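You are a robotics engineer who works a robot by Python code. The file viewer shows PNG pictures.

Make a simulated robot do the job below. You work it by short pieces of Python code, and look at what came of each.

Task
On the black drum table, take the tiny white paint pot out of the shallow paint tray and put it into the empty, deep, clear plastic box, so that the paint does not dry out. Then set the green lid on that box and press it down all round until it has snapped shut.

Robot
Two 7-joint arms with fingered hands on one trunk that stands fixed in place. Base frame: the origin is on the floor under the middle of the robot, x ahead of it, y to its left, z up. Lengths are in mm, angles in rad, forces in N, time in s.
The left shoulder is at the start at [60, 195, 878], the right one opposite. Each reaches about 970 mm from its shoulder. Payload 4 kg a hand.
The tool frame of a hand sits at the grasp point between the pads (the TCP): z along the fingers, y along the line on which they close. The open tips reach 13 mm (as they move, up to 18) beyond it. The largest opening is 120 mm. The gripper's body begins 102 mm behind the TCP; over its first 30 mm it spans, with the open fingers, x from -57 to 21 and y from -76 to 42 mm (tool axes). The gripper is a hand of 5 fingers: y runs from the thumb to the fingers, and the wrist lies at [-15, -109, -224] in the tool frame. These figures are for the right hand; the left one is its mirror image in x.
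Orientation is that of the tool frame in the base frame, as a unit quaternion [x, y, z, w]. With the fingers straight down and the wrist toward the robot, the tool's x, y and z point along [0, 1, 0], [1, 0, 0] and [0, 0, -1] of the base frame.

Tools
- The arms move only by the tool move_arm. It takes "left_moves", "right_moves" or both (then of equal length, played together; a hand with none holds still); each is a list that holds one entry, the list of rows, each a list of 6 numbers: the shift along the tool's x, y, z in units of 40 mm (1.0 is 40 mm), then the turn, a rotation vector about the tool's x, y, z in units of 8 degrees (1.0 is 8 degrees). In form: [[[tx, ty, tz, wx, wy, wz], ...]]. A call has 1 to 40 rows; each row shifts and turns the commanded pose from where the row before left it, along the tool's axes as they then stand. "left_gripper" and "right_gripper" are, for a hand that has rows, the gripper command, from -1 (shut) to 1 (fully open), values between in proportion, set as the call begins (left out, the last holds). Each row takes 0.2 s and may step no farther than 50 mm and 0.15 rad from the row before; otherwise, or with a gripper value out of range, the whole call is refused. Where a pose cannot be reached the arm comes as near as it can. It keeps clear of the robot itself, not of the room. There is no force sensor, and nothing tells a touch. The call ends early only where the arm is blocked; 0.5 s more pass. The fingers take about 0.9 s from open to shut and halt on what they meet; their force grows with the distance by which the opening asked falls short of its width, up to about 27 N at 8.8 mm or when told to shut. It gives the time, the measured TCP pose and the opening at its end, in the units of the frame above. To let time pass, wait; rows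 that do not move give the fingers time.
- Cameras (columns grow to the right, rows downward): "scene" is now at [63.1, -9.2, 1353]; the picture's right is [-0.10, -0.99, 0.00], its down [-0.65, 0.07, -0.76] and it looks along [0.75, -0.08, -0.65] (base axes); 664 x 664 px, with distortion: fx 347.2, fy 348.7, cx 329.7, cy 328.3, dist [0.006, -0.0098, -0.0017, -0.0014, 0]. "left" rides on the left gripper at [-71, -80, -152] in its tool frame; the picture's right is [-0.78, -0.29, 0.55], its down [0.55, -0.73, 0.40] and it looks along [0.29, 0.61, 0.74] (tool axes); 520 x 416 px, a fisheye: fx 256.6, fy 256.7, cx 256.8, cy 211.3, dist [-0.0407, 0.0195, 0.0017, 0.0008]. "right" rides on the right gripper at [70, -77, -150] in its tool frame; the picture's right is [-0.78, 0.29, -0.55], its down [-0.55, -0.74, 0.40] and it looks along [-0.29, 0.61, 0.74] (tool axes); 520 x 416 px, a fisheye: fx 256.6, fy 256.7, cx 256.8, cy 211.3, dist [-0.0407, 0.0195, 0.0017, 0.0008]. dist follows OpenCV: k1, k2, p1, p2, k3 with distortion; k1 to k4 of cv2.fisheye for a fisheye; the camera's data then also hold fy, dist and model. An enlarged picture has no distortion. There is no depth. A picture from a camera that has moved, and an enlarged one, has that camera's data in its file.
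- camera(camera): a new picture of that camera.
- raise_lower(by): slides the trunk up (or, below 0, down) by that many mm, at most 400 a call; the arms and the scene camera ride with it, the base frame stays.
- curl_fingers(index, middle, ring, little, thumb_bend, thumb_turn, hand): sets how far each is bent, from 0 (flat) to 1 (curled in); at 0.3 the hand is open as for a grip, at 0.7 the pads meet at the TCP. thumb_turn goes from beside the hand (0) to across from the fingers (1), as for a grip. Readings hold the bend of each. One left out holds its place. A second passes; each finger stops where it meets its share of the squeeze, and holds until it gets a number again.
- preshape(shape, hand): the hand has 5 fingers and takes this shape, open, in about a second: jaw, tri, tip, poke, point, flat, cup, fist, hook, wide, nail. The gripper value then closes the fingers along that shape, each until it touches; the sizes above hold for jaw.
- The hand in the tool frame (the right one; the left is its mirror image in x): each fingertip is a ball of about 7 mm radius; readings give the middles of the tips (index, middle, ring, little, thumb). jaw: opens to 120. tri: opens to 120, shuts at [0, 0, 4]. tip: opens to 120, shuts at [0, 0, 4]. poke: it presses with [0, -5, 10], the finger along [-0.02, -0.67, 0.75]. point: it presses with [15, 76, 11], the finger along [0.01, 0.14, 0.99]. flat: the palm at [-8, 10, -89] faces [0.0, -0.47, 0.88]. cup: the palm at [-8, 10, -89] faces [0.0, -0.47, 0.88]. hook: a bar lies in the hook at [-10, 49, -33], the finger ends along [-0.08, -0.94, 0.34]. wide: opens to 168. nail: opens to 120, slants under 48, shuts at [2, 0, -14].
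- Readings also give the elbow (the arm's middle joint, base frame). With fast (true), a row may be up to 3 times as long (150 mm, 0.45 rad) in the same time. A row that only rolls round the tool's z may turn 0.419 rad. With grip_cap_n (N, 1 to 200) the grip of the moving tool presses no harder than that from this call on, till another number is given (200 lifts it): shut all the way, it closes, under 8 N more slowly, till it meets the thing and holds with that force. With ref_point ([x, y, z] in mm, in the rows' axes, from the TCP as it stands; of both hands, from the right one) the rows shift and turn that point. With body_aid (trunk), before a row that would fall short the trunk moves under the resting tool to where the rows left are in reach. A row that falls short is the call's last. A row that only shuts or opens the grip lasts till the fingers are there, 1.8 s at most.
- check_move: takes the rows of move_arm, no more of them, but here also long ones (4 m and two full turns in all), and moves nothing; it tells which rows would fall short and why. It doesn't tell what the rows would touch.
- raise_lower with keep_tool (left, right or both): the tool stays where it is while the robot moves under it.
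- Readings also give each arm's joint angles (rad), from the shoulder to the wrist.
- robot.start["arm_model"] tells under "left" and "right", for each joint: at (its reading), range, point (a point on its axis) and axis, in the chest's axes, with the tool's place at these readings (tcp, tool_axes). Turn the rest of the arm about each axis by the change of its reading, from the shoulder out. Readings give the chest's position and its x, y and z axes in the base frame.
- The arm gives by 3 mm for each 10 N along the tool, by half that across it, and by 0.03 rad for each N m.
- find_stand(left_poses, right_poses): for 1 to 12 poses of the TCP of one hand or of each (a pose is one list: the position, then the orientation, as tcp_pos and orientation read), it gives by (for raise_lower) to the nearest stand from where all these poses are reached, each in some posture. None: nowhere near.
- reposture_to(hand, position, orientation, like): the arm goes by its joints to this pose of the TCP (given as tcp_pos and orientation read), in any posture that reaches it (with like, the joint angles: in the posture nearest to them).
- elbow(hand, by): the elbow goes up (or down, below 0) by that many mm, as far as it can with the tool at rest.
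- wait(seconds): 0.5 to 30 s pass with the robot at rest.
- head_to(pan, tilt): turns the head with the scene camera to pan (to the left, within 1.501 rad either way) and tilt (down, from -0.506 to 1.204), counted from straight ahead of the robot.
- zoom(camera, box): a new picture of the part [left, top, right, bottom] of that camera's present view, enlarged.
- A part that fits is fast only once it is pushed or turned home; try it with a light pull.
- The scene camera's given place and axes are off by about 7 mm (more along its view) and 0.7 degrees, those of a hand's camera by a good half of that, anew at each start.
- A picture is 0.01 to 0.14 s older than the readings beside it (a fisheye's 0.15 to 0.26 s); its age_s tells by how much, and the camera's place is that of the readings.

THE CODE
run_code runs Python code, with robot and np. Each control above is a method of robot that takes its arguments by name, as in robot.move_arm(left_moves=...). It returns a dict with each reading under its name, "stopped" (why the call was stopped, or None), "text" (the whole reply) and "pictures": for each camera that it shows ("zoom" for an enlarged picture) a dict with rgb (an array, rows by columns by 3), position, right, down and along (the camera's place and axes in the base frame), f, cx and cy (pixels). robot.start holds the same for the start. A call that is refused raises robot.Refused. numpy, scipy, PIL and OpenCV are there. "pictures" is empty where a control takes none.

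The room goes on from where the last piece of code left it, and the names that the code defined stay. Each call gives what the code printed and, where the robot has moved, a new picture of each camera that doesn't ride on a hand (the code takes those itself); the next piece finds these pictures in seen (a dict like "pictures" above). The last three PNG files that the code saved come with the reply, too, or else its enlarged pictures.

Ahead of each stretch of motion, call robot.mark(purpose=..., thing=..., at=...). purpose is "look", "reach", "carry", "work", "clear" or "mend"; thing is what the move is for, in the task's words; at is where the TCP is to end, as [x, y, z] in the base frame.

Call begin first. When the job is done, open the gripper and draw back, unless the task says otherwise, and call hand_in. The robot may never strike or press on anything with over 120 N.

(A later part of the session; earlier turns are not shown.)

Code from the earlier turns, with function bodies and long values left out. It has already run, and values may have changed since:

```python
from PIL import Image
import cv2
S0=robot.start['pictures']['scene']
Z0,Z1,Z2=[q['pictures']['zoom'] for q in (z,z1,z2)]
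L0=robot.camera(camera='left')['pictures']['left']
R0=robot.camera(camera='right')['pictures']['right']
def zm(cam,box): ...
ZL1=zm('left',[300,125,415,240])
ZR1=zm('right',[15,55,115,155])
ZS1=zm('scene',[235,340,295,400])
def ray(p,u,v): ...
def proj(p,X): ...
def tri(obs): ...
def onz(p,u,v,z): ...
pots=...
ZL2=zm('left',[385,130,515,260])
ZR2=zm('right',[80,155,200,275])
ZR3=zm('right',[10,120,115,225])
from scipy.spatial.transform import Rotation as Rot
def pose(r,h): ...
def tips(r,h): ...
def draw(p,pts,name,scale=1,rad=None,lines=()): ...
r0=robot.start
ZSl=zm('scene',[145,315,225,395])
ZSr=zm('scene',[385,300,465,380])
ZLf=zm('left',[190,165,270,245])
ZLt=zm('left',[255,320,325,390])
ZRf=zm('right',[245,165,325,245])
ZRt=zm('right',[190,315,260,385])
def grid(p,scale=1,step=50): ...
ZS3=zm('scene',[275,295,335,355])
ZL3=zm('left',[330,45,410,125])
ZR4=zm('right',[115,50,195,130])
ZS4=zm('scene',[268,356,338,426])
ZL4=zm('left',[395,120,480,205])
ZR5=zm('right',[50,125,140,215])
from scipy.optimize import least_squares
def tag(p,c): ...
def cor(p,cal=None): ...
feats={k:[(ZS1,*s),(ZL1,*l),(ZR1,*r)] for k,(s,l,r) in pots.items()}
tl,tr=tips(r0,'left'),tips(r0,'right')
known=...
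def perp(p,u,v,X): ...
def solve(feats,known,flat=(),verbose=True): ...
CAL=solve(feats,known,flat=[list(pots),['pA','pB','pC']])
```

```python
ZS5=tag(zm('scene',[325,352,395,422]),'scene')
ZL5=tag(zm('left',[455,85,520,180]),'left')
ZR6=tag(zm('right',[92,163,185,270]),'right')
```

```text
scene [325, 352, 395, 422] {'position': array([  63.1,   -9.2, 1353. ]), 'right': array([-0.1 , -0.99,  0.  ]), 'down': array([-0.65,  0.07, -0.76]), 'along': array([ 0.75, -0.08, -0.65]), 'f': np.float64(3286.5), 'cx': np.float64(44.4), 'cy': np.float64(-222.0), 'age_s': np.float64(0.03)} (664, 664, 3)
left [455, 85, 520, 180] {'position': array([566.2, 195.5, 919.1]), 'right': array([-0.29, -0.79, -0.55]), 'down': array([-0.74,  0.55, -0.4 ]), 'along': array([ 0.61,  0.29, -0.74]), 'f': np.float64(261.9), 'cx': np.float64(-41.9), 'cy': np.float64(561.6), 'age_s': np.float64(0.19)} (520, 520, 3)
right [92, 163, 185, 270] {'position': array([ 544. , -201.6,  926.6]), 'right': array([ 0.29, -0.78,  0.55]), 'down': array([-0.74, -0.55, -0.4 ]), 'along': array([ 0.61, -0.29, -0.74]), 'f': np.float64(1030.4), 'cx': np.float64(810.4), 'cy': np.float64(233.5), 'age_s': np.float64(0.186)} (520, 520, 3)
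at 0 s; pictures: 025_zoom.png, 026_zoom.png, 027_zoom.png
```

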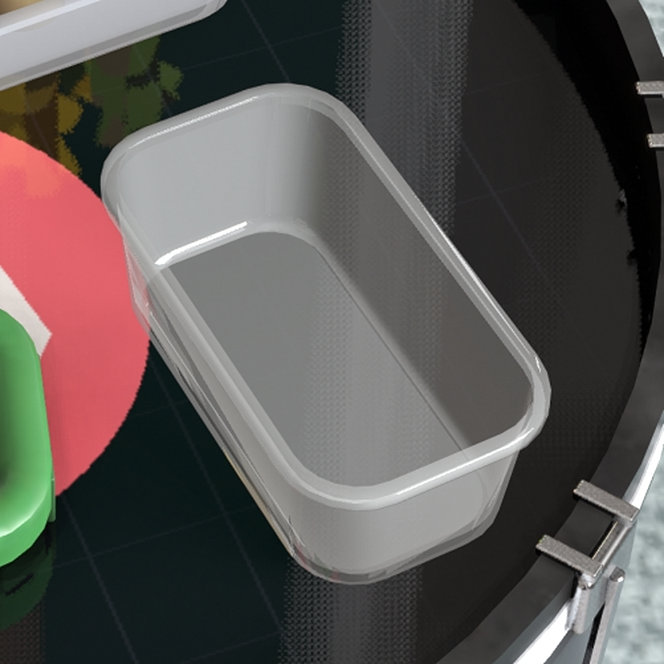

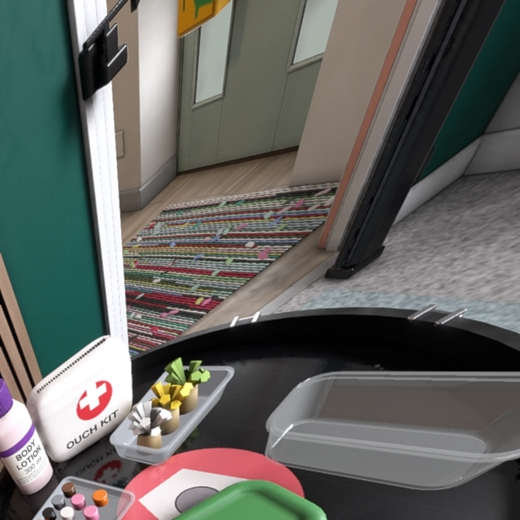

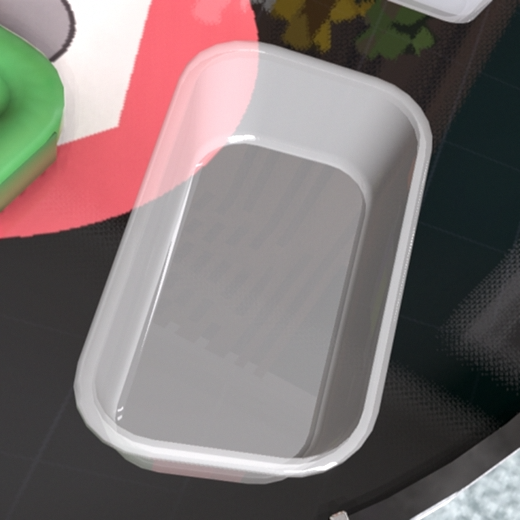

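```python
def rrect(cx,cy,yaw,L,W,r,z,n=10):
    pts=[]
    for sx,sy,a0 in((1,1,0),(-1,1,90),(-1,-1,180),(1,-1,270)):
        for a in np.radians(np.linspace(a0,a0+90,n)):
            pts.append([sx*(L/2-r)+r*np.cos(a),sy*(W/2-r)+r*np.sin(a)])
    pts=np.array(pts+[pts[0]]);c,s=np.cos(yaw),np.sin(yaw)
    return np.c_[pts@np.array([[c,s],[-s,c]])+[cx,cy],np.full(len(pts),z)]
def sdf(P,cx,cy,yaw,L,W,r):
    c,s=np.cos(yaw),np.sin(yaw);q=(P[:,:2]-[cx,cy])@np.array([[c,-s],[s,c]])
    d=np.abs(q)-[L/2-r,W/2-r]
    return np.linalg.norm(np.maximum(d,0),axis=1)+np.minimum(d.max(1),0)-r
def fitrr(obs,x0,fix=None):
    obs=[(cor(p),pts) for p,pts in obs]
    def res(x):
        out=[]
        for p,pts in obs:
            P=np.array([onz(p,u,v,x[6]) for u,v in pts]);out+=list(sdf(P,*x[:6]))
        if fix:
            for i,v in fix.items(): out.append((x[i]-v)*10)
        return np.array(out)
    s=least_squares(res,x0);print(np.round(s.x,3).tolist(),'yaw deg',np.degrees(s.x[2]),'rms',np.sqrt(np.mean(s.fun**2)))
    return s.x
boxobs=[(ZS5,[(101,180),(112,148),(140,127),(200,105),(255,87),(285,83),(320,91),(345,108),(400,176),(470,265),(535,350),(551,388),(545,422),(525,446),(460,474),(385,505),(350,510),(315,502),(285,477),(108,212)]),
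(ZR6,[(235,42),(205,49),(185,70),(150,165),(110,275),(80,360),(75,390),(85,425),(110,446),(200,466),(290,477),(325,472),(355,453),(375,422),(395,330),(415,235),(432,145),(425,115),(400,90),(340,66),(275,46)]),
(ZL5,[(266,424),(275,398),(305,377),(330,371),(420,372),(500,375)])]
BOX=fitrr(boxobs,[730,-130,0.3,150,90,20,550])
def ortho(p,cx,cy,z,half=110,s=3):
    n=int(2*half*s);g=(np.arange(n)-n/2)/s
    X=np.stack([cx-g[:,None]+0*g[None],cy-g[None]+0*g[:,None],np.full((n,n),z)],-1).reshape(-1,3)
    q=proj(cor(p),X).reshape(n,n,2).astype(np.float32)
    return cv2.remap(p['rgb'],q[...,0],q[...,1],cv2.INTER_CUBIC)
a=draw(cor(ZS5),[],None,lines=[rrect(*BOX)]);b=draw(cor(ZR6),[],None,scale=664/520,lines=[rrect(*BOX)])
Image.fromarray(np.hstack([a,b])).save('a.png')
Image.fromarray(np.hstack([ortho(ZS4,710,10,512,half=90),ortho(ZL2,710,10,512,half=90),ortho(ZR3,710,10,512,half=90)])).save('b.png')
```

```text
[712.453, -152.733, 0.349, 165.887, 91.164, 27.293, 552.801] yaw deg 20.017591895357103 rms 1.2339908933096413
at 0 s; pictures: a.png, b.png
```

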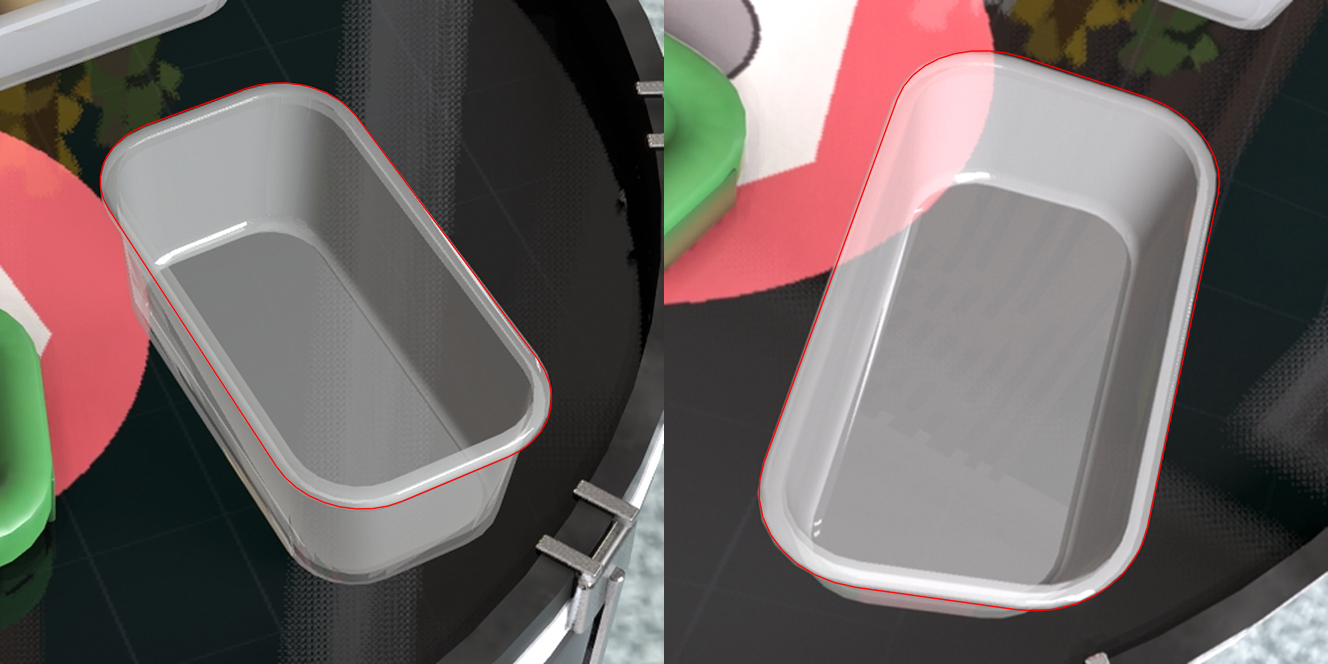

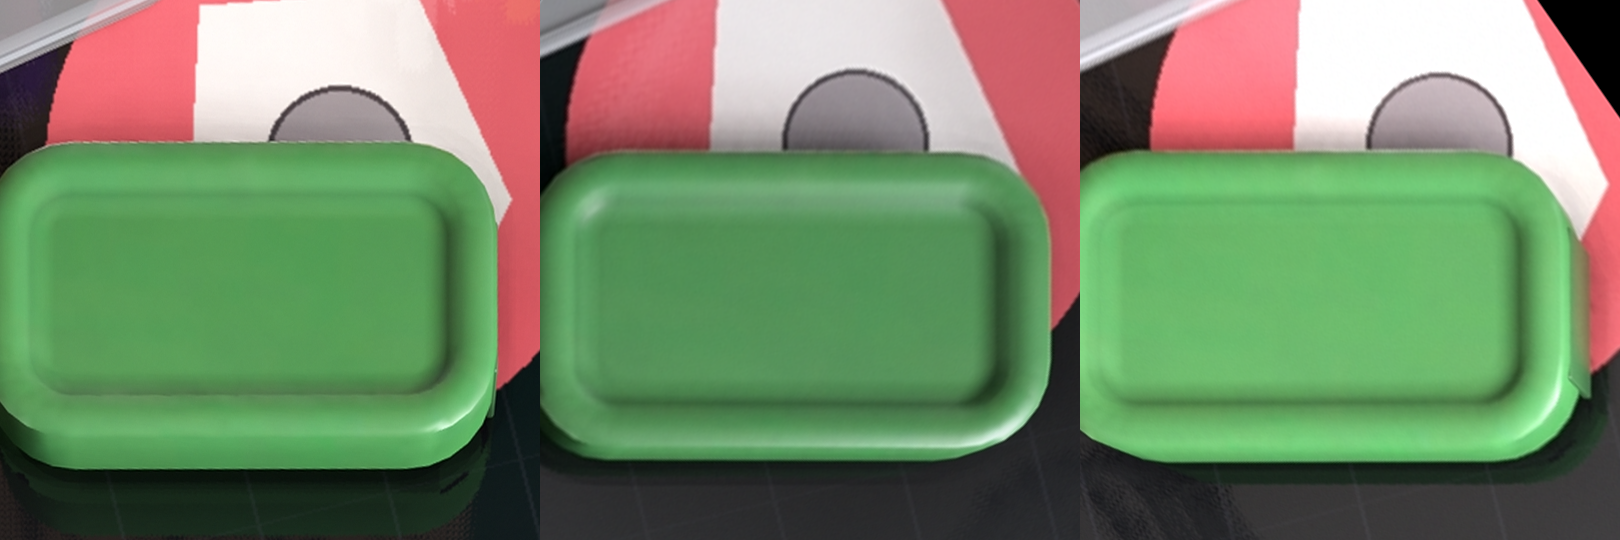

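```python
ZR7=tag(zm('right',[55,170,110,225]),'right')
ZL6=tag(zm('left',[398,185,460,247]),'left')
ZS6=tag(zm('scene',[295,375,345,425]),'scene')
```

```text
right [55, 170, 110, 225] {'position': array([ 544. , -201.6,  926.6]), 'right': array([ 0.29, -0.78,  0.55]), 'down': array([-0.74, -0.55, -0.4 ]), 'along': array([ 0.61, -0.29, -0.74]), 'f': np.float64(1332.5), 'cx': np.float64(1391.5), 'cy': np.float64(355.3), 'age_s': np.float64(0.186)} (520, 520, 3)
left [398, 185, 460, 247] {'position': array([566.2, 195.5, 919.1]), 'right': array([-0.29, -0.79, -0.55]), 'down': array([-0.74,  0.55, -0.4 ]), 'along': array([ 0.61,  0.29, -0.74]), 'f': np.float64(1206.6), 'cx': np.float64(-750.3), 'cy': np.float64(229.9), 'age_s': np.float64(0.19)} (520, 520, 3)
scene [295, 375, 345, 425] {'position': array([  63.1,   -9.2, 1353. ]), 'right': array([-0.1 , -0.99,  0.  ]), 'down': array([-0.65,  0.07, -0.76]), 'along': array([ 0.75, -0.08, -0.65]), 'f': np.float64(4604.4), 'cx': np.float64(460.0), 'cy': np.float64(-615.7), 'age_s': np.float64(0.03)} (664, 664, 3)
at 0 s; pictures: 028_zoom.png, 029_zoom.png, 030_zoom.png
```

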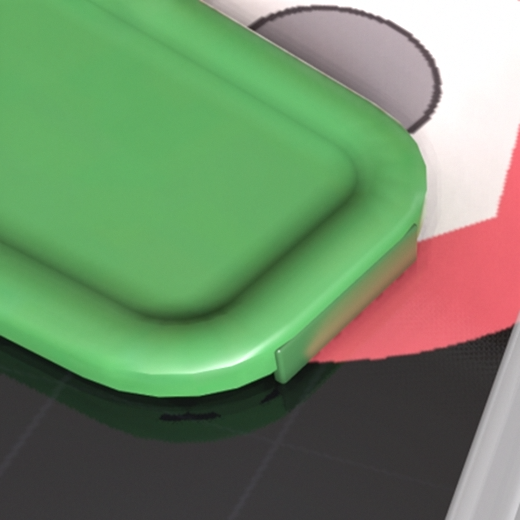

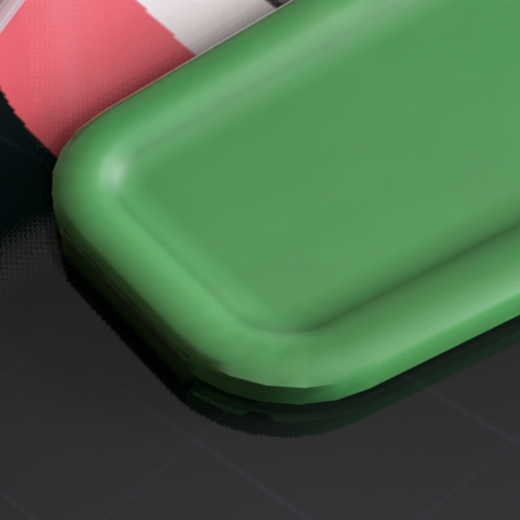

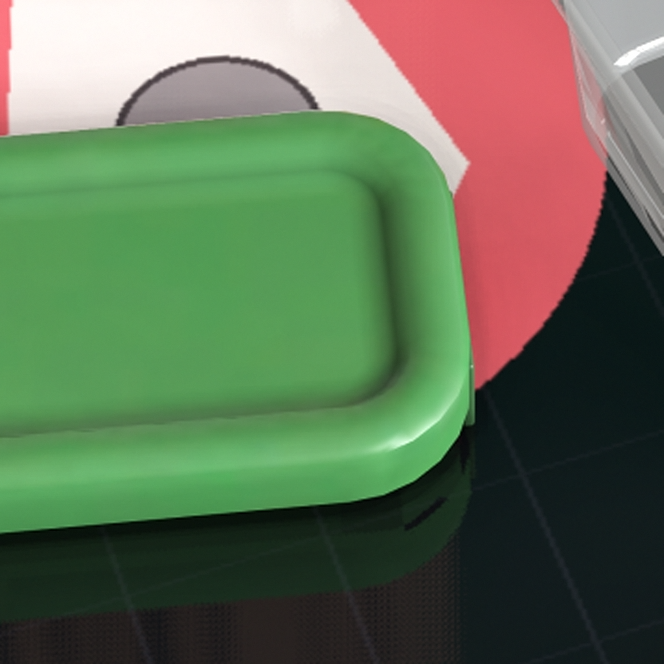

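```python
from scipy.spatial import ConvexHull
def greenmask(p,vmin=60):
    im=p['rgb'].astype(int);r,g,b=im[...,0],im[...,1],im[...,2]
    m=((g-r>22)&(g-b>18)&(g>vmin)).astype(np.uint8)
    m=cv2.morphologyEx(m,cv2.MORPH_OPEN,np.ones((3,3),np.uint8))
    n,lab,st,_=cv2.connectedComponentsWithStats(m);k=1+np.argmax(st[1:,4]);m=(lab==k).astype(np.uint8)
    c=max(cv2.findContours(m,cv2.RETR_EXTERNAL,cv2.CHAIN_APPROX_NONE)[0],key=len)[:,0].astype(float)
    H,W=m.shape;c=c[(c[:,0]>2)&(c[:,0]<W-3)&(c[:,1]>2)&(c[:,1]<H-3)]
    return c[::6]
def hulld(q,c):
    h=ConvexHull(q);return (c@h.equations[:,:2].T+h.equations[:,2]).max(1)
def lidpts(x):
    cx,cy,yaw,L,W,r,z0,z1=x[:8]
    return np.vstack([rrect(cx,cy,yaw,L,W,r,z0),rrect(cx,cy,yaw,L,W,r,z1-3),rrect(cx,cy,yaw,L-6,W-6,r-3,z1)])
lobs=[(p,greenmask(p)) for p in (ZS4,ZL2,ZR3,ZR7,ZL6,ZS6)]
def fitlid(lobs,x0):
    ob=[(cor(p),c) for p,c in lobs]
    def res(x):
        P=lidpts(x);out=[]
        for p,c in ob:
            sc=(np.array([x[0],x[1],x[7]])-p['position'])@p['along']/p['f']
            out+=list((hulld(proj(p,P),c)+0.5)*sc)
        return np.array(out)
    s=least_squares(res,x0,loss='soft_l1',f_scale=0.3);print(np.round(s.x,3).tolist(),np.degrees(s.x[2]),np.median(np.abs(s.fun)))
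    return s.x
LID=fitlid(lobs,[707,17,np.pi/2,170,96,28,500,515])
ims=[]
for p,c in lobs[:3]:
    im=draw(cor(p),[],None,lines=[rrect(*LID[:6],LID[6]),rrect(*LID[:6],LID[7]-3)])
    for u,v in c: im[int(v),int(u)]=(255,255,0)
    ims.append(cv2.resize(im,(600,600)))
Image.fromarray(np.hstack(ims)).save('a.png')
print('tab',tri([(cor(ZR7),281,383),(cor(ZS6),473,425)]),tri([(cor(ZR7),279,350),(cor(ZS6),471,365)]))
```

```text
[696.071, 19.419, 1.572, 168.389, 97.4, 28.889, 506.812, 524.439] 90.0618833312776 0.17098423815649208
tab (array([671.74, -65.03, 496.83]), array([0.02, 0.02])) (array([672.92, -64.91, 517.27]), array([0.12, 0.12]))
at 0 s; pictures: a.png
```

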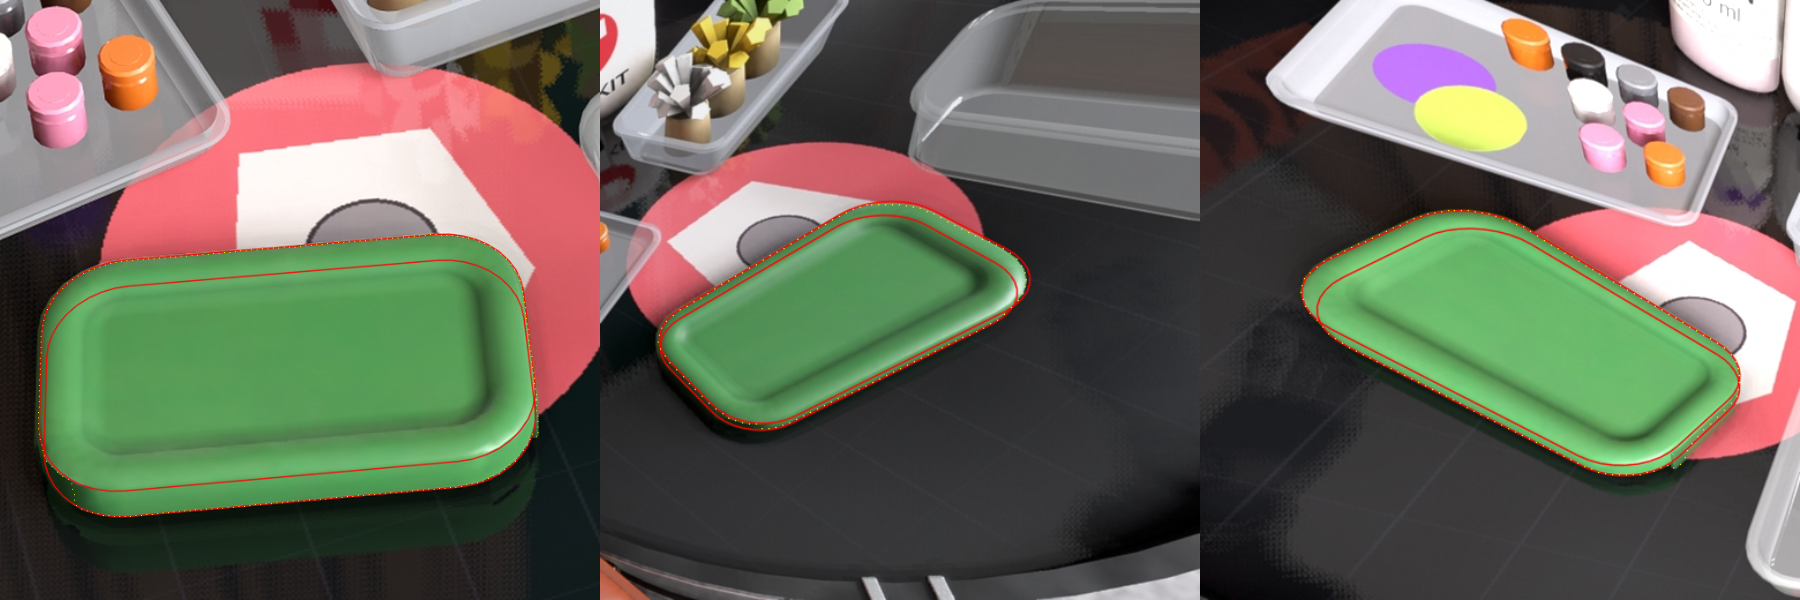

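```python
def Rdown(yaw,pitch=0,roll=0):
    # yaw: direction of tool y (deg); pitch>0: fingers lean toward tool +y ; roll about tool y
    a=np.radians(yaw);y=np.array([np.cos(a),np.sin(a),0]);z=np.array([0,0,-1.]);x=np.cross(y,z)
    return np.stack([x,y,z],1)@Rot.from_euler('x',-pitch,degrees=True).as_matrix()@Rot.from_euler('y',roll,degrees=True).as_matrix()
def PQ(p,R): return [float(v) for v in p]+[float(v) for v in Rot.from_matrix(R).as_quat()]
def rows_of(p0,R0,poses):
    rows=[]
    for p,R in poses:
        rows.append([float(v) for v in np.r_[R0.T@(np.array(p)-p0)/40,Rot.from_matrix(R0.T@R).as_rotvec()/np.radians(8)]]);p0,R0=np.array(p,float),R
    return rows
CMD={h:pose(r0,h) for h in('left','right')}
def chk(h,poses):
    try:
        r=robot.check_move(**{h+'_moves':[rows_of(*CMD[h],poses)]});return r['text']
    except robot.Refused as e: return 'refused '+str(e)
print(Rdown(0),Rdown(0,10))
for yaw in(-32,21):
  for pit in (0,10,20):
    print(yaw,pit,chk('left',[([851,129,600],Rdown(yaw,pit)),([851,129,520],Rdown(yaw,pit))]))
print('box pot',chk('left',[([712,-153,620],Rdown(20)),([712,-153,517],Rdown(20))]))
print('lid L',chk('left',[([696,19,600],Rdown(0)),([696,19,518],Rdown(0)),([696,19,600],Rdown(0)),([712,-153,600],Rdown(-70)),([712,-153,550],Rdown(-70))]))
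print('lid R',chk('right',[([696,19,600],Rdown(0)),([696,19,518],Rdown(0)),([696,19,600],Rdown(0)),([712,-153,600],Rdown(110)),([712,-153,550],Rdown(110))]))
print('lid R2',chk('right',[([696,19,600],Rdown(0)),([696,19,518],Rdown(0)),([696,19,600],Rdown(0)),([712,-153,600],Rdown(-70)),([712,-153,550],Rdown(-70))]))
```

```text
[[ 0.  1.  0.]
 [ 1.  0.  0.]
 [ 0.  0. -1.]] [[ 0.    0.98  0.17]
 [ 1.    0.    0.  ]
 [ 0.    0.17 -0.98]]
-32 0 every row is in reach
left fingertips at the last pose, as now bent (base frame): [[905.0, 89.0, 517.0], [914.0, 103.0, 517.0], [924.0, 117.0, 522.0], [932.0, 129.0, 540.0], [794.0, 165.0, 520.0]]
-32 10 every row is in reach
left fingertips at the last pose, as now bent (base frame): [[905.0, 89.0, 529.0], [914.0, 103.0, 529.0], [923.0, 117.0, 534.0], [929.0, 131.0, 552.0], [795.0, 164.0, 508.0]]
-32 20 every row is in reach
left fingertips at the last pose, as now bent (base frame): [[903.0, 90.0, 540.0], [912.0, 104.0, 540.0], [920.0, 119.0, 545.0], [923.0, 135.0, 562.0], [798.0, 162.0, 497.0]]
21 0 every row is in reach
left fingertips at the last pose, as now bent (base frame): [[916.0, 148.0, 517.0], [910.0, 163.0, 517.0], [904.0, 180.0, 522.0], [900.0, 194.0, 540.0], [788.0, 105.0, 520.0]]
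21 10 every row is in reach
left fingertips at the last pose, as now bent (base frame): [[915.0, 148.0, 529.0], [909.0, 163.0, 529.0], [903.0, 179.0, 534.0], [896.0, 193.0, 552.0], [790.0, 106.0, 508.0]]
21 20 every row is in reach
left fingertips at the last pose, as now bent (base frame): [[913.0, 147.0, 540.0], [907.0, 163.0, 540.0], [900.0, 178.0, 545.0], [890.0, 190.0, 562.0], [793.0, 107.0, 497.0]]
box pot every row is in reach
left fingertips at the last pose, as now bent (base frame): [[777.0, -136.0, 514.0], [772.0, -120.0, 514.0], [767.0, -103.0, 518.0], [762.0, -89.0, 536.0], [649.0, -176.0, 516.0]]
lid L every row is in reach
left fingertips at the last pose, as now bent (base frame): [[730.0, -218.0, 546.0], [746.0, -212.0, 546.0], [762.0, -207.0, 551.0], [776.0, -203.0, 569.0], [689.0, -90.0, 549.0]]
lid R every row is in reach
right fingertips at the last pose, as now bent (base frame): [[683.0, -93.0, 545.0], [699.0, -87.0, 545.0], [714.0, -81.0, 550.0], [728.0, -74.0, 568.0], [734.0, -217.0, 549.0]]
lid R2 every row is in reach
right fingertips at the last pose, as now bent (base frame): [[740.0, -215.0, 546.0], [724.0, -221.0, 546.0], [708.0, -227.0, 551.0], [695.0, -233.0, 569.0], [689.0, -91.0, 548.0]]
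at 0 s; pictures: scene
```

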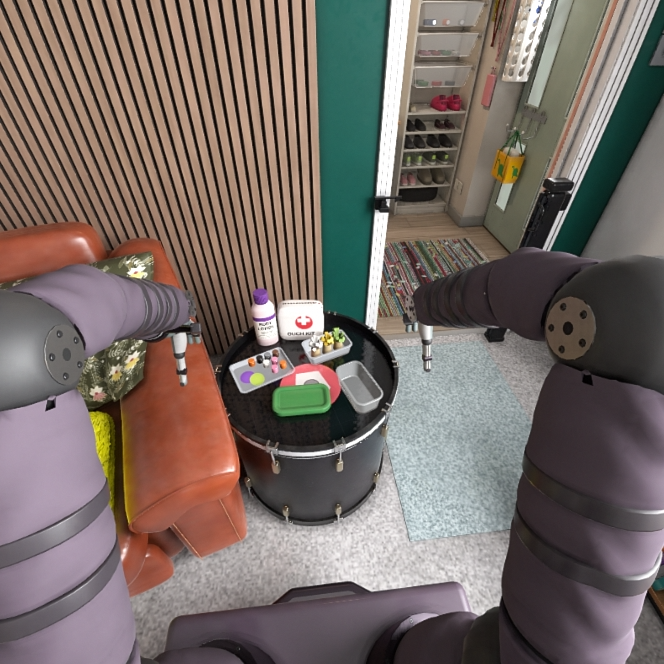

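```python
print('bottle cap top',tri([(cor(Z0),166,76),(cor(L0),285.5,64),(cor(R0),129,8)]))
print('bottle front base',onz(cor(ZS1),350,64,496),onz(cor(ZL1),85,157,496))
print('tray corners',tri([(cor(Z1),165,462),(cor(ZL1),210,468)]),tri([(cor(Z1),70,275),(cor(ZL1),25,355)]),tri([(cor(Z1),440,128),(cor(ZL1),222,97)]))
print('plant top',tri([(cor(ZS3),566,405),(cor(ZR4),370,425)]))
print('sofa corner',tri([(cor(S0),237,470),(cor(L0),443,372)]))
robot.mark(purpose='reach',thing='tiny white paint pot',at=[851,129,523])
r=robot.preshape(shape='tip',hand='left');print(r['text'])
p=robot.camera(camera='left')['pictures']['left']
Image.fromarray(p['rgb']).resize((1040,832),Image.LANCZOS).save('a.png')
```

```text
bottle cap top (array([969.79, 126.45, 711.89]), array([0.85, 1.66, 2.02]))
bottle front base [953.32 133.6  496.  ] [962.38 156.86 496.  ]
tray corners (array([748.86, 200.22, 500.85]), array([0.93, 0.93])) (array([860.04, 249.75, 501.49]), array([1.43, 1.43])) (array([918.58,  85.25, 517.6 ]), array([0.1, 0.1]))
plant top (array([917.29, -75.1 , 575.59]), array([0.26, 0.26]))
sofa corner (array([479.13, 181.82, 546.28]), array([0.78, 0.78]))
time_s: 0.9
left_tcp_pos: [645.5, 267.3, 767.2]
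left_orientation: [0.708, 0.707, -0.001, -0.001]
left_opening: 120.1
left_shape: tip
left_bend: [0.3, 0.92, 0.92, 0.92, 0.3, 0.97]
left_fingertips: [[-0.1, 67.5, 4.7], [7.4, -7.0, -53.9], [23.8, -9.7, -60.0], [38.3, -10.9, -65.7], [-0.1, -67.4, 1.2]]
left_joint angles: [-0.614, 0.525, -0.735, 1.806, 0.082, 0.269, -0.119]
left_elbow: [237.3, 206.5, 1181.0]
right_tcp_pos: [620.4, -269.8, 776.1]
right_orientation: [0.707, 0.707, 0.0, -0.001]
right_opening: 119.6
right_shape: jaw
right_bend: [0.3, 0.3, 0.3, 0.3, 0.3, 0.97]
right_fingertips: [[6.6, 66.2, 4.6], [-10.6, 66.3, 5.0], [-28.4, 68.5, -0.6], [-43.3, 69.6, -18.2], [0.0, -67.0, 2.0]]
right_joint angles: [-0.627, 0.414, -0.707, 1.946, -0.216, 0.22, 0.131]
right_elbow: [211.1, -226.8, 1198.3]
trunk travel left (down, up): [-300.0, 290.0]
chest position: [1.7, 0.8, 877.4]
chest axes: [[1.0, 0.0, -0.0021], [0.0, 1.0, 0.0001], [0.0021, -0.0001, 1.0]]
head pan, tilt: [-0.099, 0.709]
at 1 s; pictures: scene, a.png
```

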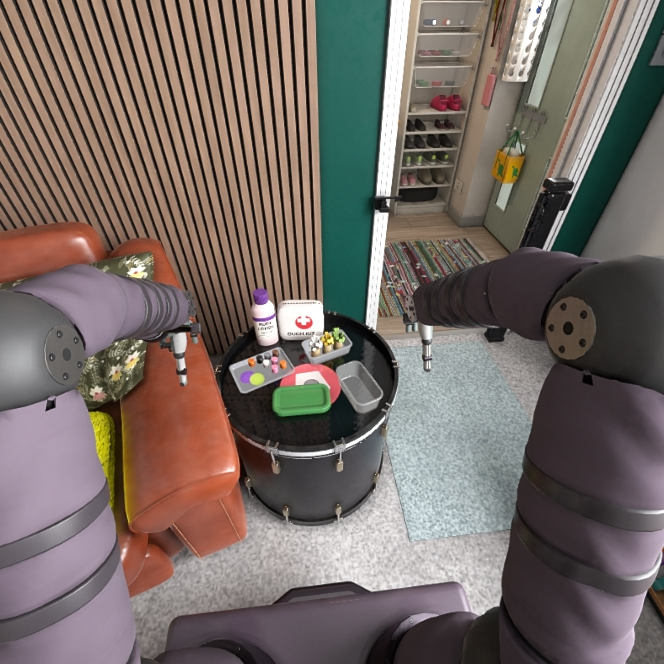

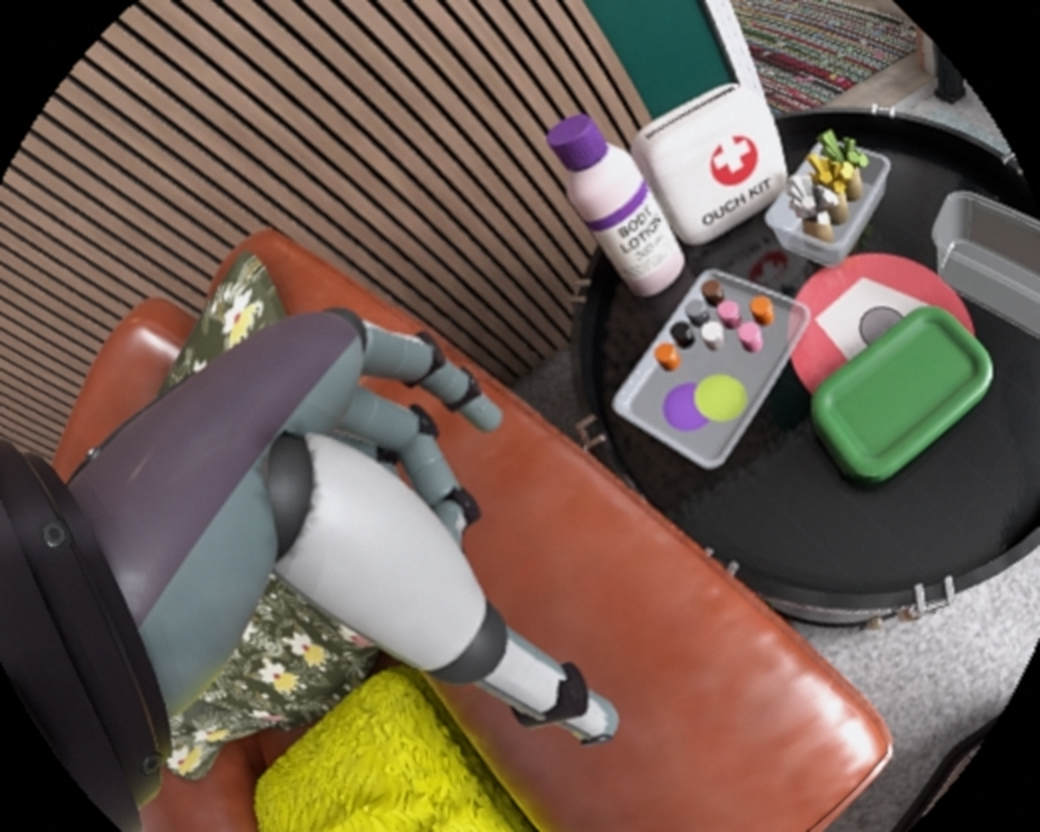

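```python
from scipy.spatial.transform import Slerp
from scipy.interpolate import CubicSpline, PchipInterpolator
def path(h,wps,vmax=38,wmax=0.12,nmin=2):
    p0,R0=CMD[h];P=[p0]+[np.array(w[0],float) for w in wps];Rs=[R0]+[w[1] for w in wps]
    seg=[max(np.linalg.norm(P[i+1]-P[i])/vmax,Rot.from_matrix(Rs[i].T@Rs[i+1]).magnitude()/wmax,1e-3) for i in range(len(wps))]
    s=np.r_[0,np.cumsum(seg)]
    f=PchipInterpolator(s,np.array(P));rv=np.array([Rot.from_matrix(R0.T@R).as_rotvec() for R in Rs]);g=PchipInterpolator(s,rv)
    n=max(nmin,int(np.ceil(s[-1]*1.3)))
    while True:
        t=np.linspace(0,1,201);v=np.minimum(1,np.minimum(t,1-t)/0.25);v=v*v*(3-2*v)*0.85+0.15;c=np.r_[0,np.cumsum((v[1:]+v[:-1])/2)];c/=c[-1]
        u=np.interp(np.arange(1,n+1)/n,t,c)*s[-1]
        poses=[(f(a),R0@Rot.from_rotvec(g(a)).as_matrix()) for a in u]
        rows=np.array(rows_of(p0,R0,poses))
        if np.linalg.norm(rows[:,:3],axis=1).max()*40<48 and np.linalg.norm(rows[:,3:],axis=1).max()*np.radians(8)<0.145: return poses
        n+=1
LOG=[]
def report(r,h):
    p,R=pose(r,h);pc,Rc=CMD[h]
    print(h,'t',r['time_s'],'stopped',r['stopped'],'tcp',p,'err',p-pc,'rot err(deg)',np.degrees(Rot.from_matrix(R@Rc.T).as_rotvec()),'open',r[h+'_opening'],'chest z',r['chest position'][2])
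    print('  tips',r[h+'_fingertips'],'bend',r[h+'_bend'])
def play(h,poses,opening=None,**kw):
    global last
    a={h+'_moves':[rows_of(*CMD[h],poses)]}
    if opening is not None: a[h+'_gripper']=float(np.clip(opening/60-1,-1,1))
    r=robot.move_arm(**a,**kw);CMD[h]=(np.array(poses[-1][0],float),poses[-1][1]);last=r;LOG.append(r);report(r,h)
    if r['stopped']: print(r['text'])
    return r
def go(h,wps,opening=None,vmax=38,wmax=0.12,nmin=2,**kw):
    return play(h,path(h,wps,vmax,wmax,nmin),opening,**kw)
def cam(c): return tag(robot.camera(camera=c)['pictures'][c],c)
def zq(c,box): return tag(robot.zoom(camera=c,box=[int(b) for b in box])['pictures']['zoom'],c)
def zat(c,X,half,full=None):
    full=full or cam(c);u,v=proj(cor(full),X)[0];H,W=full['rgb'].shape[:2]
    u=np.clip(u,half,W-half);v=np.clip(v,half,H-half)
    return zq(c,[round(u-half),round(v-half),round(u+half),round(v+half)])
POT=np.array([851.4,128.8,522.5])
robot.mark(purpose='reach',thing='tiny white paint pot',at=[851,129,523])
r=go('left',[([810,155,650],Rdown(-26)),([848.5,130.5,560],Rdown(-32))],opening=29)
print(r['left_joint angles'],r['left_elbow'])
r1=r
L1=cam('left');Image.fromarray(L1['rgb']).resize((1040,832),Image.LANCZOS).save('a.png')
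ZL7=zat('left',POT+[0,0,15],55,L1);ZS7=zat('scene',POT+[0,0,15],28);ZR8=zat('right',POT+[0,0,15],35)
Image.fromarray(np.hstack([draw(cor(ZL7),tips(r,'left')[[0,4]],None,664/520,7),draw(cor(ZS7),tips(r,'left')[[0,4]],None,1,7)])).save('b.png')
draw(cor(ZR8),tips(r,'left')[[0,4]],'c.png',1,7);
```

```text
left t 4.7 stopped None tcp [850.7 129.1 562.1] err [ 2.2 -1.4  2.1] rot err(deg) [-0.04 -0.16  0.05] open 30.6 chest z 876.3
  tips [[-0.3, 21.6, 4.8], [7.8, -7.5, -56.5], [24.3, -9.5, -66.3], [37.8, -11.8, -73.0], [0.2, -22.6, 4.3]] bend [0.6, 0.93, 0.95, 0.96, 0.6, 1.0]
[-0.017, 1.463, 0.106, 0.456, -0.124, 0.684, -0.583] [416.0, 181.8, 880.6]
at 5 s; pictures: scene, a.png, b.png, c.png
```

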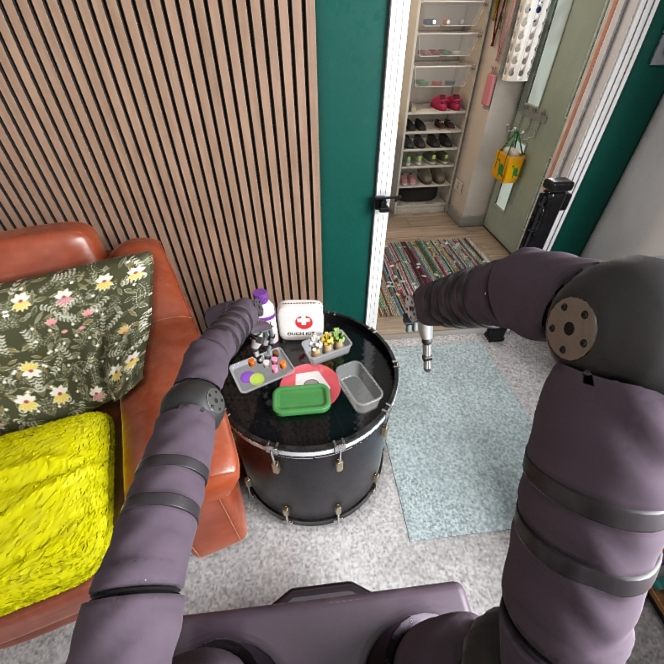

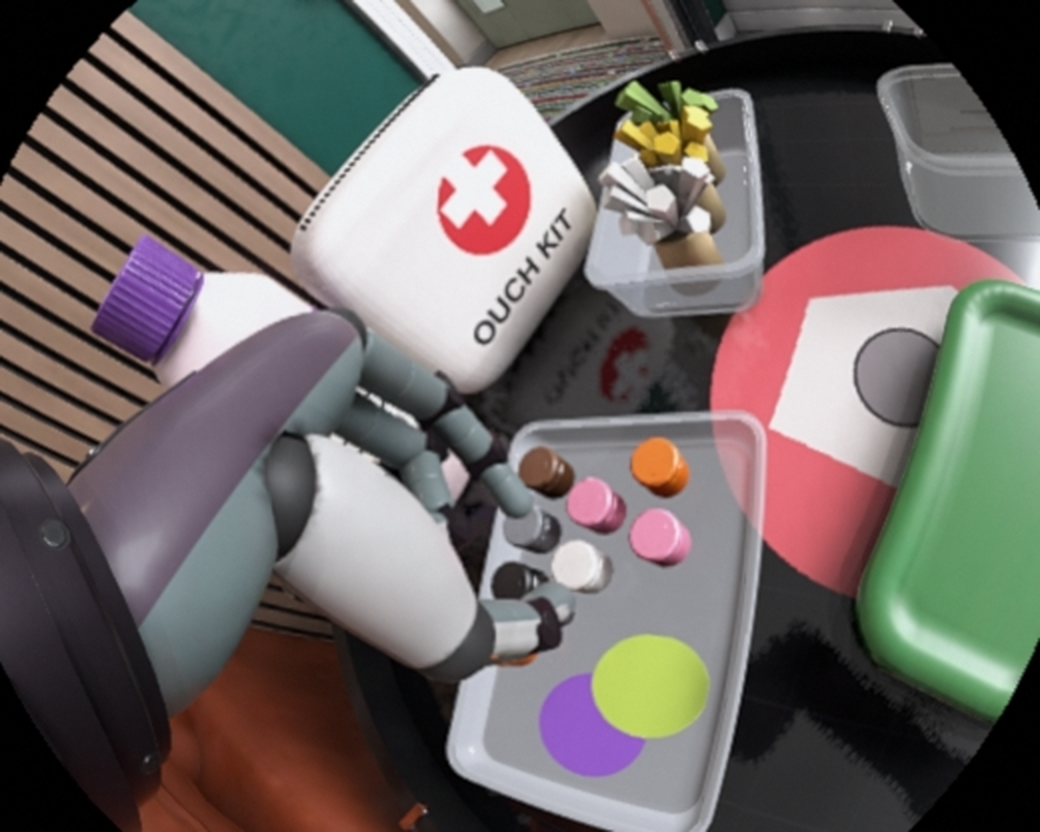

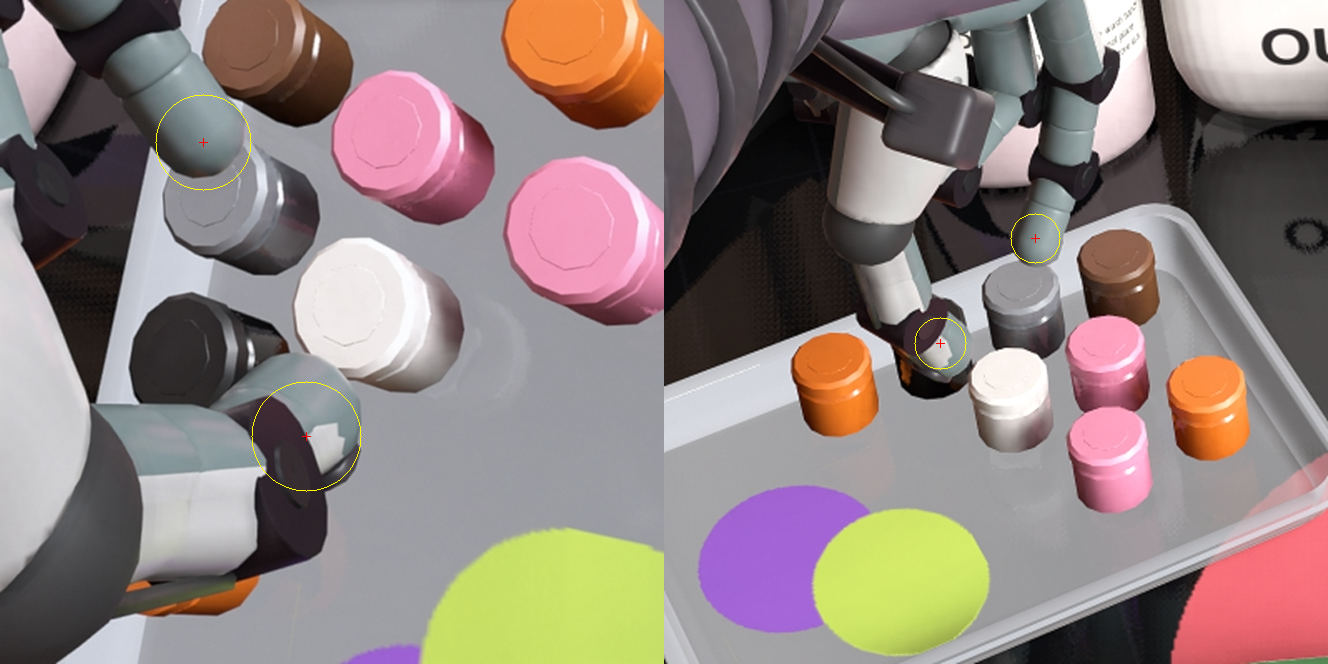

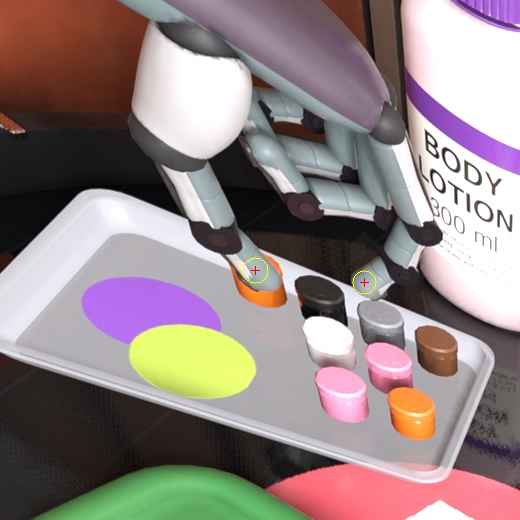

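```python
ZL8=zq('left',[205,65,295,155]);ZL9=zq('left',[370,130,490,250]);ZR9=zat('right',POT+[0,0,22],17)
Image.fromarray(np.hstack([ZL8['rgb'],ZL9['rgb']])).save('a.png')
draw(cor(ZR9),tips(r1,'left')[[0,4]],'b.png',2,7)
Image.fromarray(cv2.resize(ZL7['rgb'],None,fx=2,fy=2,interpolation=cv2.INTER_CUBIC)).save('c.png')
for k in pots: print(k,proj(cor(ZL7),tri([(cor(p),u,v) for p,u,v in feats[k]])[0])*2+0.5)
for k in ['x%d'%i for i in range(6)]: print(k,proj(cor(ZL8),tri([(cor(p),u,v) for p,u,v in feats[k]])[0]))
for k in ['pA','pB']: print(k,proj(cor(ZL9),tri([(cor(p),u,v) for p,u,v in feats[k]])[0])+[520,0])
```

```text
white [[567.31 496.55]]
black [[295.14 579.31]]
gray [[347.88 317.58]]
brown [[402.94  72.7 ]]
pink1 [[619.6  219.53]]
pink2 [[909.91 367.54]]
or1 [[243.37 863.57]]
or2 [[900.82  53.76]]
x0 [[119.27 263.92]]
x1 [[166.27 317.38]]
x2 [[243.77 307.24]]
x3 [[284.56 251.05]]
x4 [[282.82 149.12]]
x5 [[240.19  87.56]]
pA [[561.01 344.1 ]]
pB [[632.55 180.29]]
at 5 s; pictures: a.png, b.png, c.png
```

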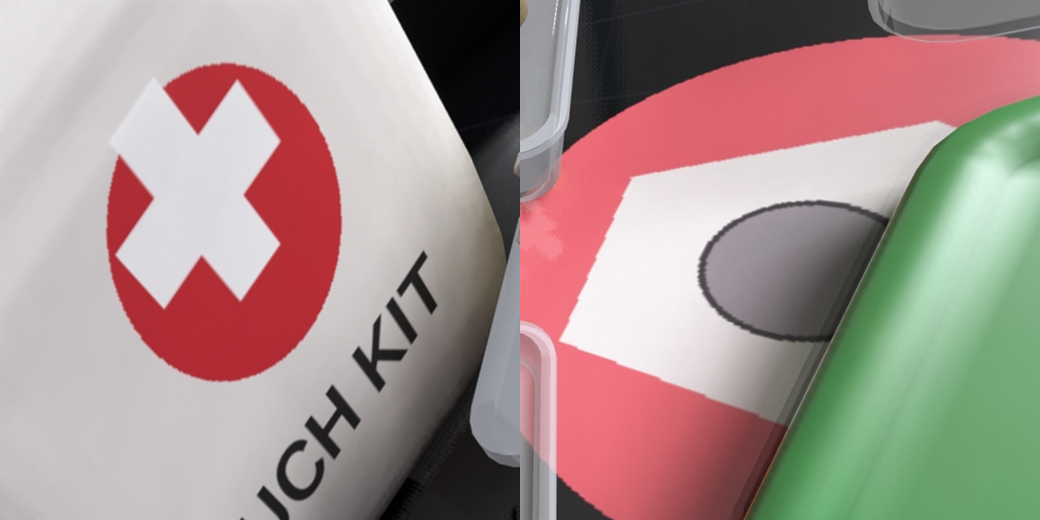

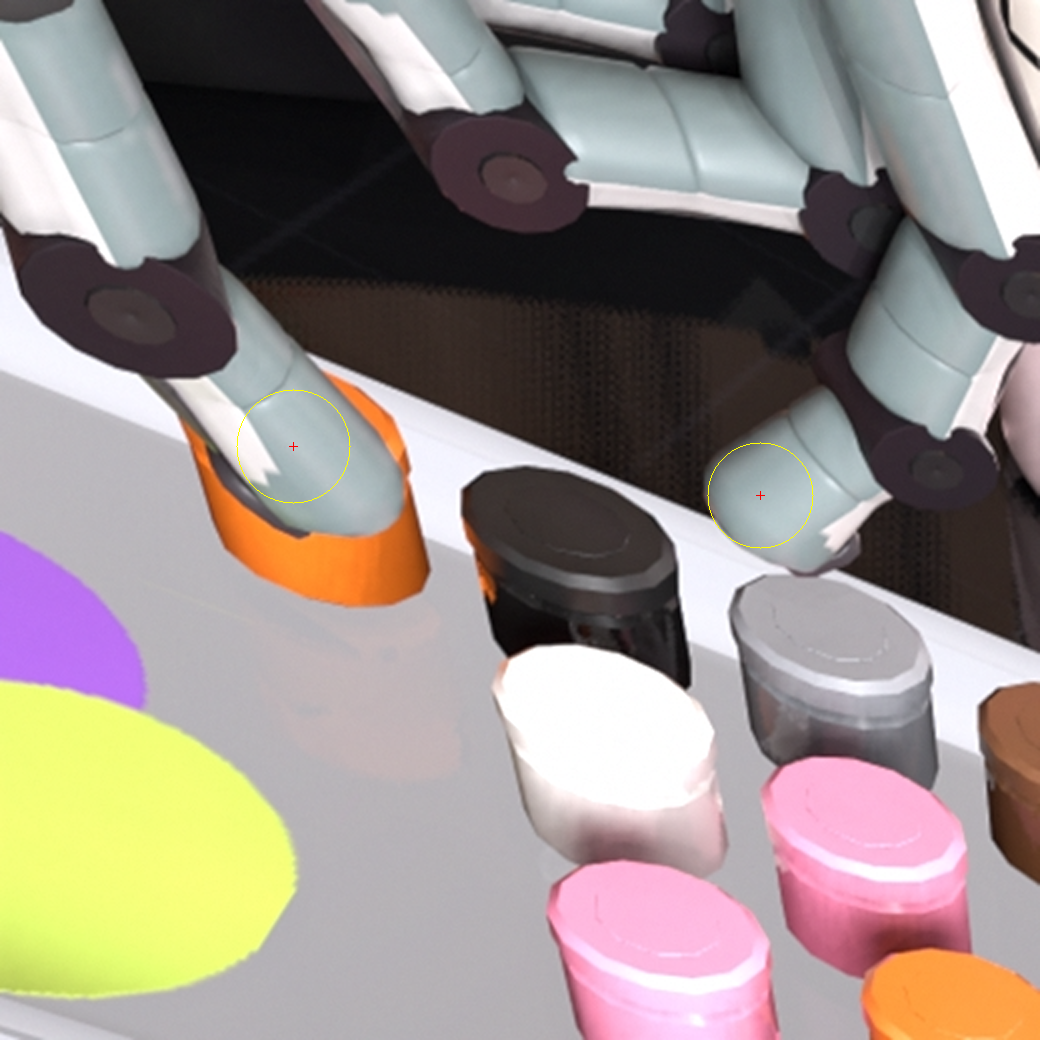

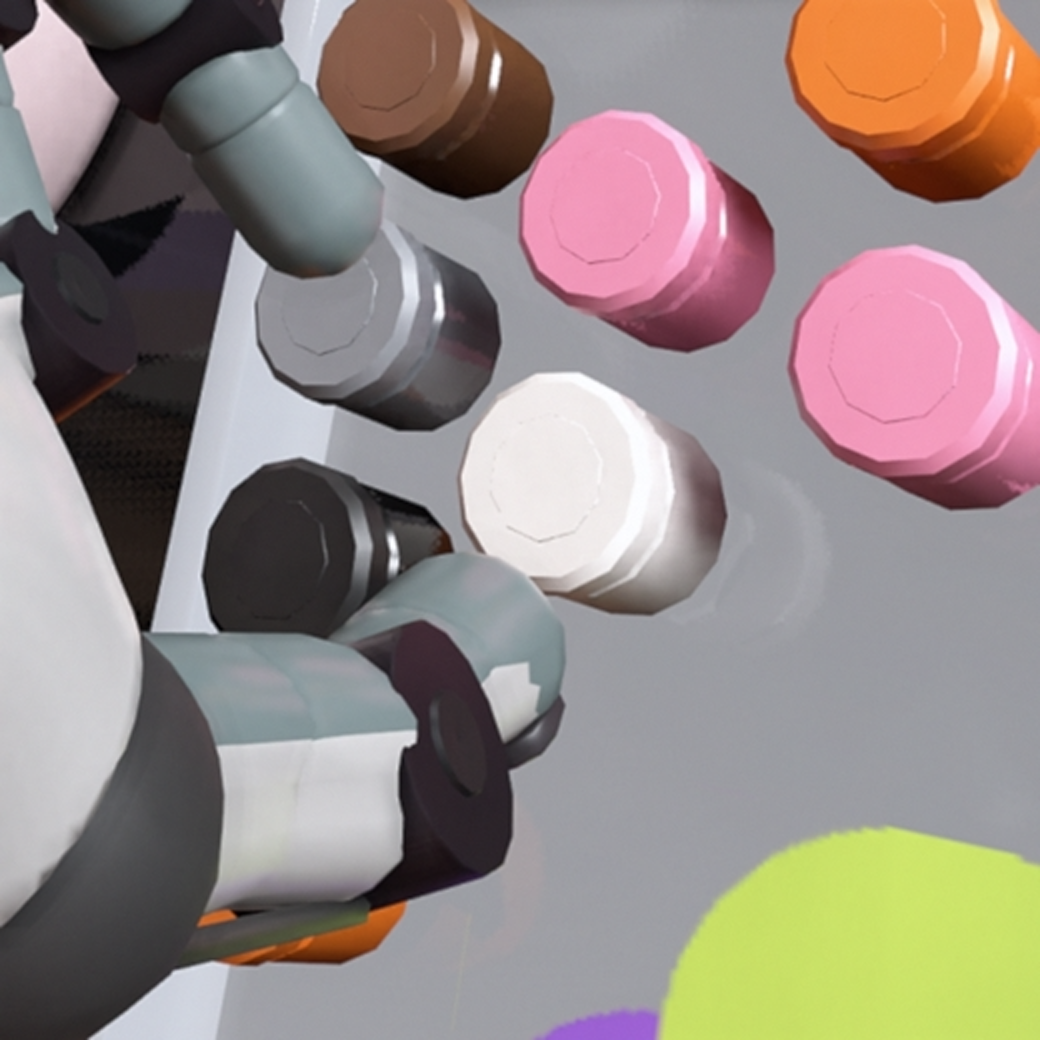

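```python
h2=lambda u,v:((u-0.5)/2,(v-0.5)/2)
for k,uv in dict(white=(545,477),black=(279,560),gray=(328,299),brown=(387,55),pink1=(604,204),pink2=(895,355),or2=(885,40)).items(): feats[k].append((ZL7,*h2(*uv)))
for k,uv in dict(black=(563,520),gray=(830,628),pink1=(862,812),pink2=(658,918),white=(605,712)).items(): feats[k][2]=(ZR9,*h2(*uv))
for i,uv in enumerate([(115,256),(164,309),(241,301),(280,243),(280,141),(237,79)]): feats['x%d'%i].append((ZL8,*uv))
feats['pA'].append((ZL9,559-520,342));feats['pB'].append((ZL9,631-520,177));feats['pC'].append((ZL9,939-520,120))
t1=tips(r1,'left')
known=[k for k in known if k[4]<1.0]
known+=[(ZL7,*h2(318,210),t1[0],.7),(ZS7,376,242,t1[0],.8),(ZR9,*h2(772,500),t1[0],1.0)]
CAL=solve(feats,known,flat=[list(pots),['pA','pB','pC']])
PT={k:tri([(cor(p),u,v) for p,u,v in feats[k]])[0] for k in feats}
print('index seen',tri([(cor(ZL7),*h2(318,210)),(cor(ZS7),376,242),(cor(ZR9),*h2(772,500))]),'read',t1[0])
print('thumb seen',tri([(cor(ZL7),*h2(478,638)),(cor(ZR9),*h2(330,470))]),'read',t1[4])
# pot diameter
for a,b in(((460,490),(652,485)),((565,373),(555,597))):
    print(np.linalg.norm(onz(cor(ZL7),*h2(*a),PT['white'][2]-1.5)-onz(cor(ZL7),*h2(*b),PT['white'][2]-1.5)))
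```

```text
cost 36.43627064042076 199
[[ -1.2    6.55  -4.45 -10.08  -5.92   5.06]
 [ -1.03  -2.55  -0.45   7.13   1.68   1.13]
 [ -1.79  -3.47 -11.51   6.21   1.84   4.77]]
sd [[2.42 1.77 1.15 1.72 2.27 1.25]
 [0.52 0.58 1.37 1.84 1.5  1.47]
 [0.86 0.78 1.54 2.5  2.56 1.18]]
white [851.46 128.28 524.93] [0.46 0.17 0.6  0.39]
black [873.   151.61 526.21] [0.1  0.46 0.21 0.43]
gray [884.77 126.01 525.94] [0.04 0.43 0.14 0.33]
brown [895.68  99.41 524.67] [0.39 0.48 0.09 0.56]
pink1 [860.35 101.93 526.28] [0.12 0.21 0.09 0.28]
pink2 [826.   100.72 526.13] [0.15 0.5  0.26 0.2 ]
or1 [861.55 176.83 526.01] [0.55 0.24 0.34]
or2 [842.56  74.03 525.44] [0.09 0.19 0.4  0.2 ]
lime [798.26 157.43 504.77] [0.35 0.3  0.16]
pA [810.64  34.3  500.28] [0.05 0.12 0.33 0.38]
pB [815.94 -38.68 500.  ] [0.24 0.23 0.19 0.14]
pC [744.38 -71.73 500.06] [0.31 0.6  0.43]
x0 [958.99  18.32 607.63] [0.3  0.41 0.11 0.12]
x1 [958.82  18.5  592.98] [0.43 0.57 0.21 0.41]
x2 [957.59   4.67 579.51] [0.26 0.52 0.15 0.34]
x3 [956.24 -10.27 579.39] [0.07 0.18 0.26 0.13]
x4 [955.78 -23.85 592.81] [0.24 0.48 0.52 0.25]
x5 [955.7  -23.89 607.9 ] [0.21 0.26 0.25 0.2 ]
zip [983.54 -47.78 649.87] [0.31 0.15 0.25]
scene [-0.24 -0.05]
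scene [-0.39  0.18]
scene [0.12 0.13]
scene [ 0.38 -0.44]
left [-0.31 -0.04]
left [-0.27  0.53]
left [0.86 0.84]
right [0.34 0.24]
right [ 0.54 -0.29]
right [-1.19  0.07]
left [ 0.62 -0.35]
scene [ 1.27 -0.25]
right [ 0.1 -1.6]
index seen (array([867.37, 116.28, 559.73]), array([0.73, 0.66, 1.07])) read [868.88 117.41 557.36]
thumb seen (array([831.39, 138.49, 559.22]), array([0.35, 0.35])) read [831.64 141.22 557.74]
21.451873614453458
21.91871441552138
at 5 s; pictures: none, as the robot has not moved
```

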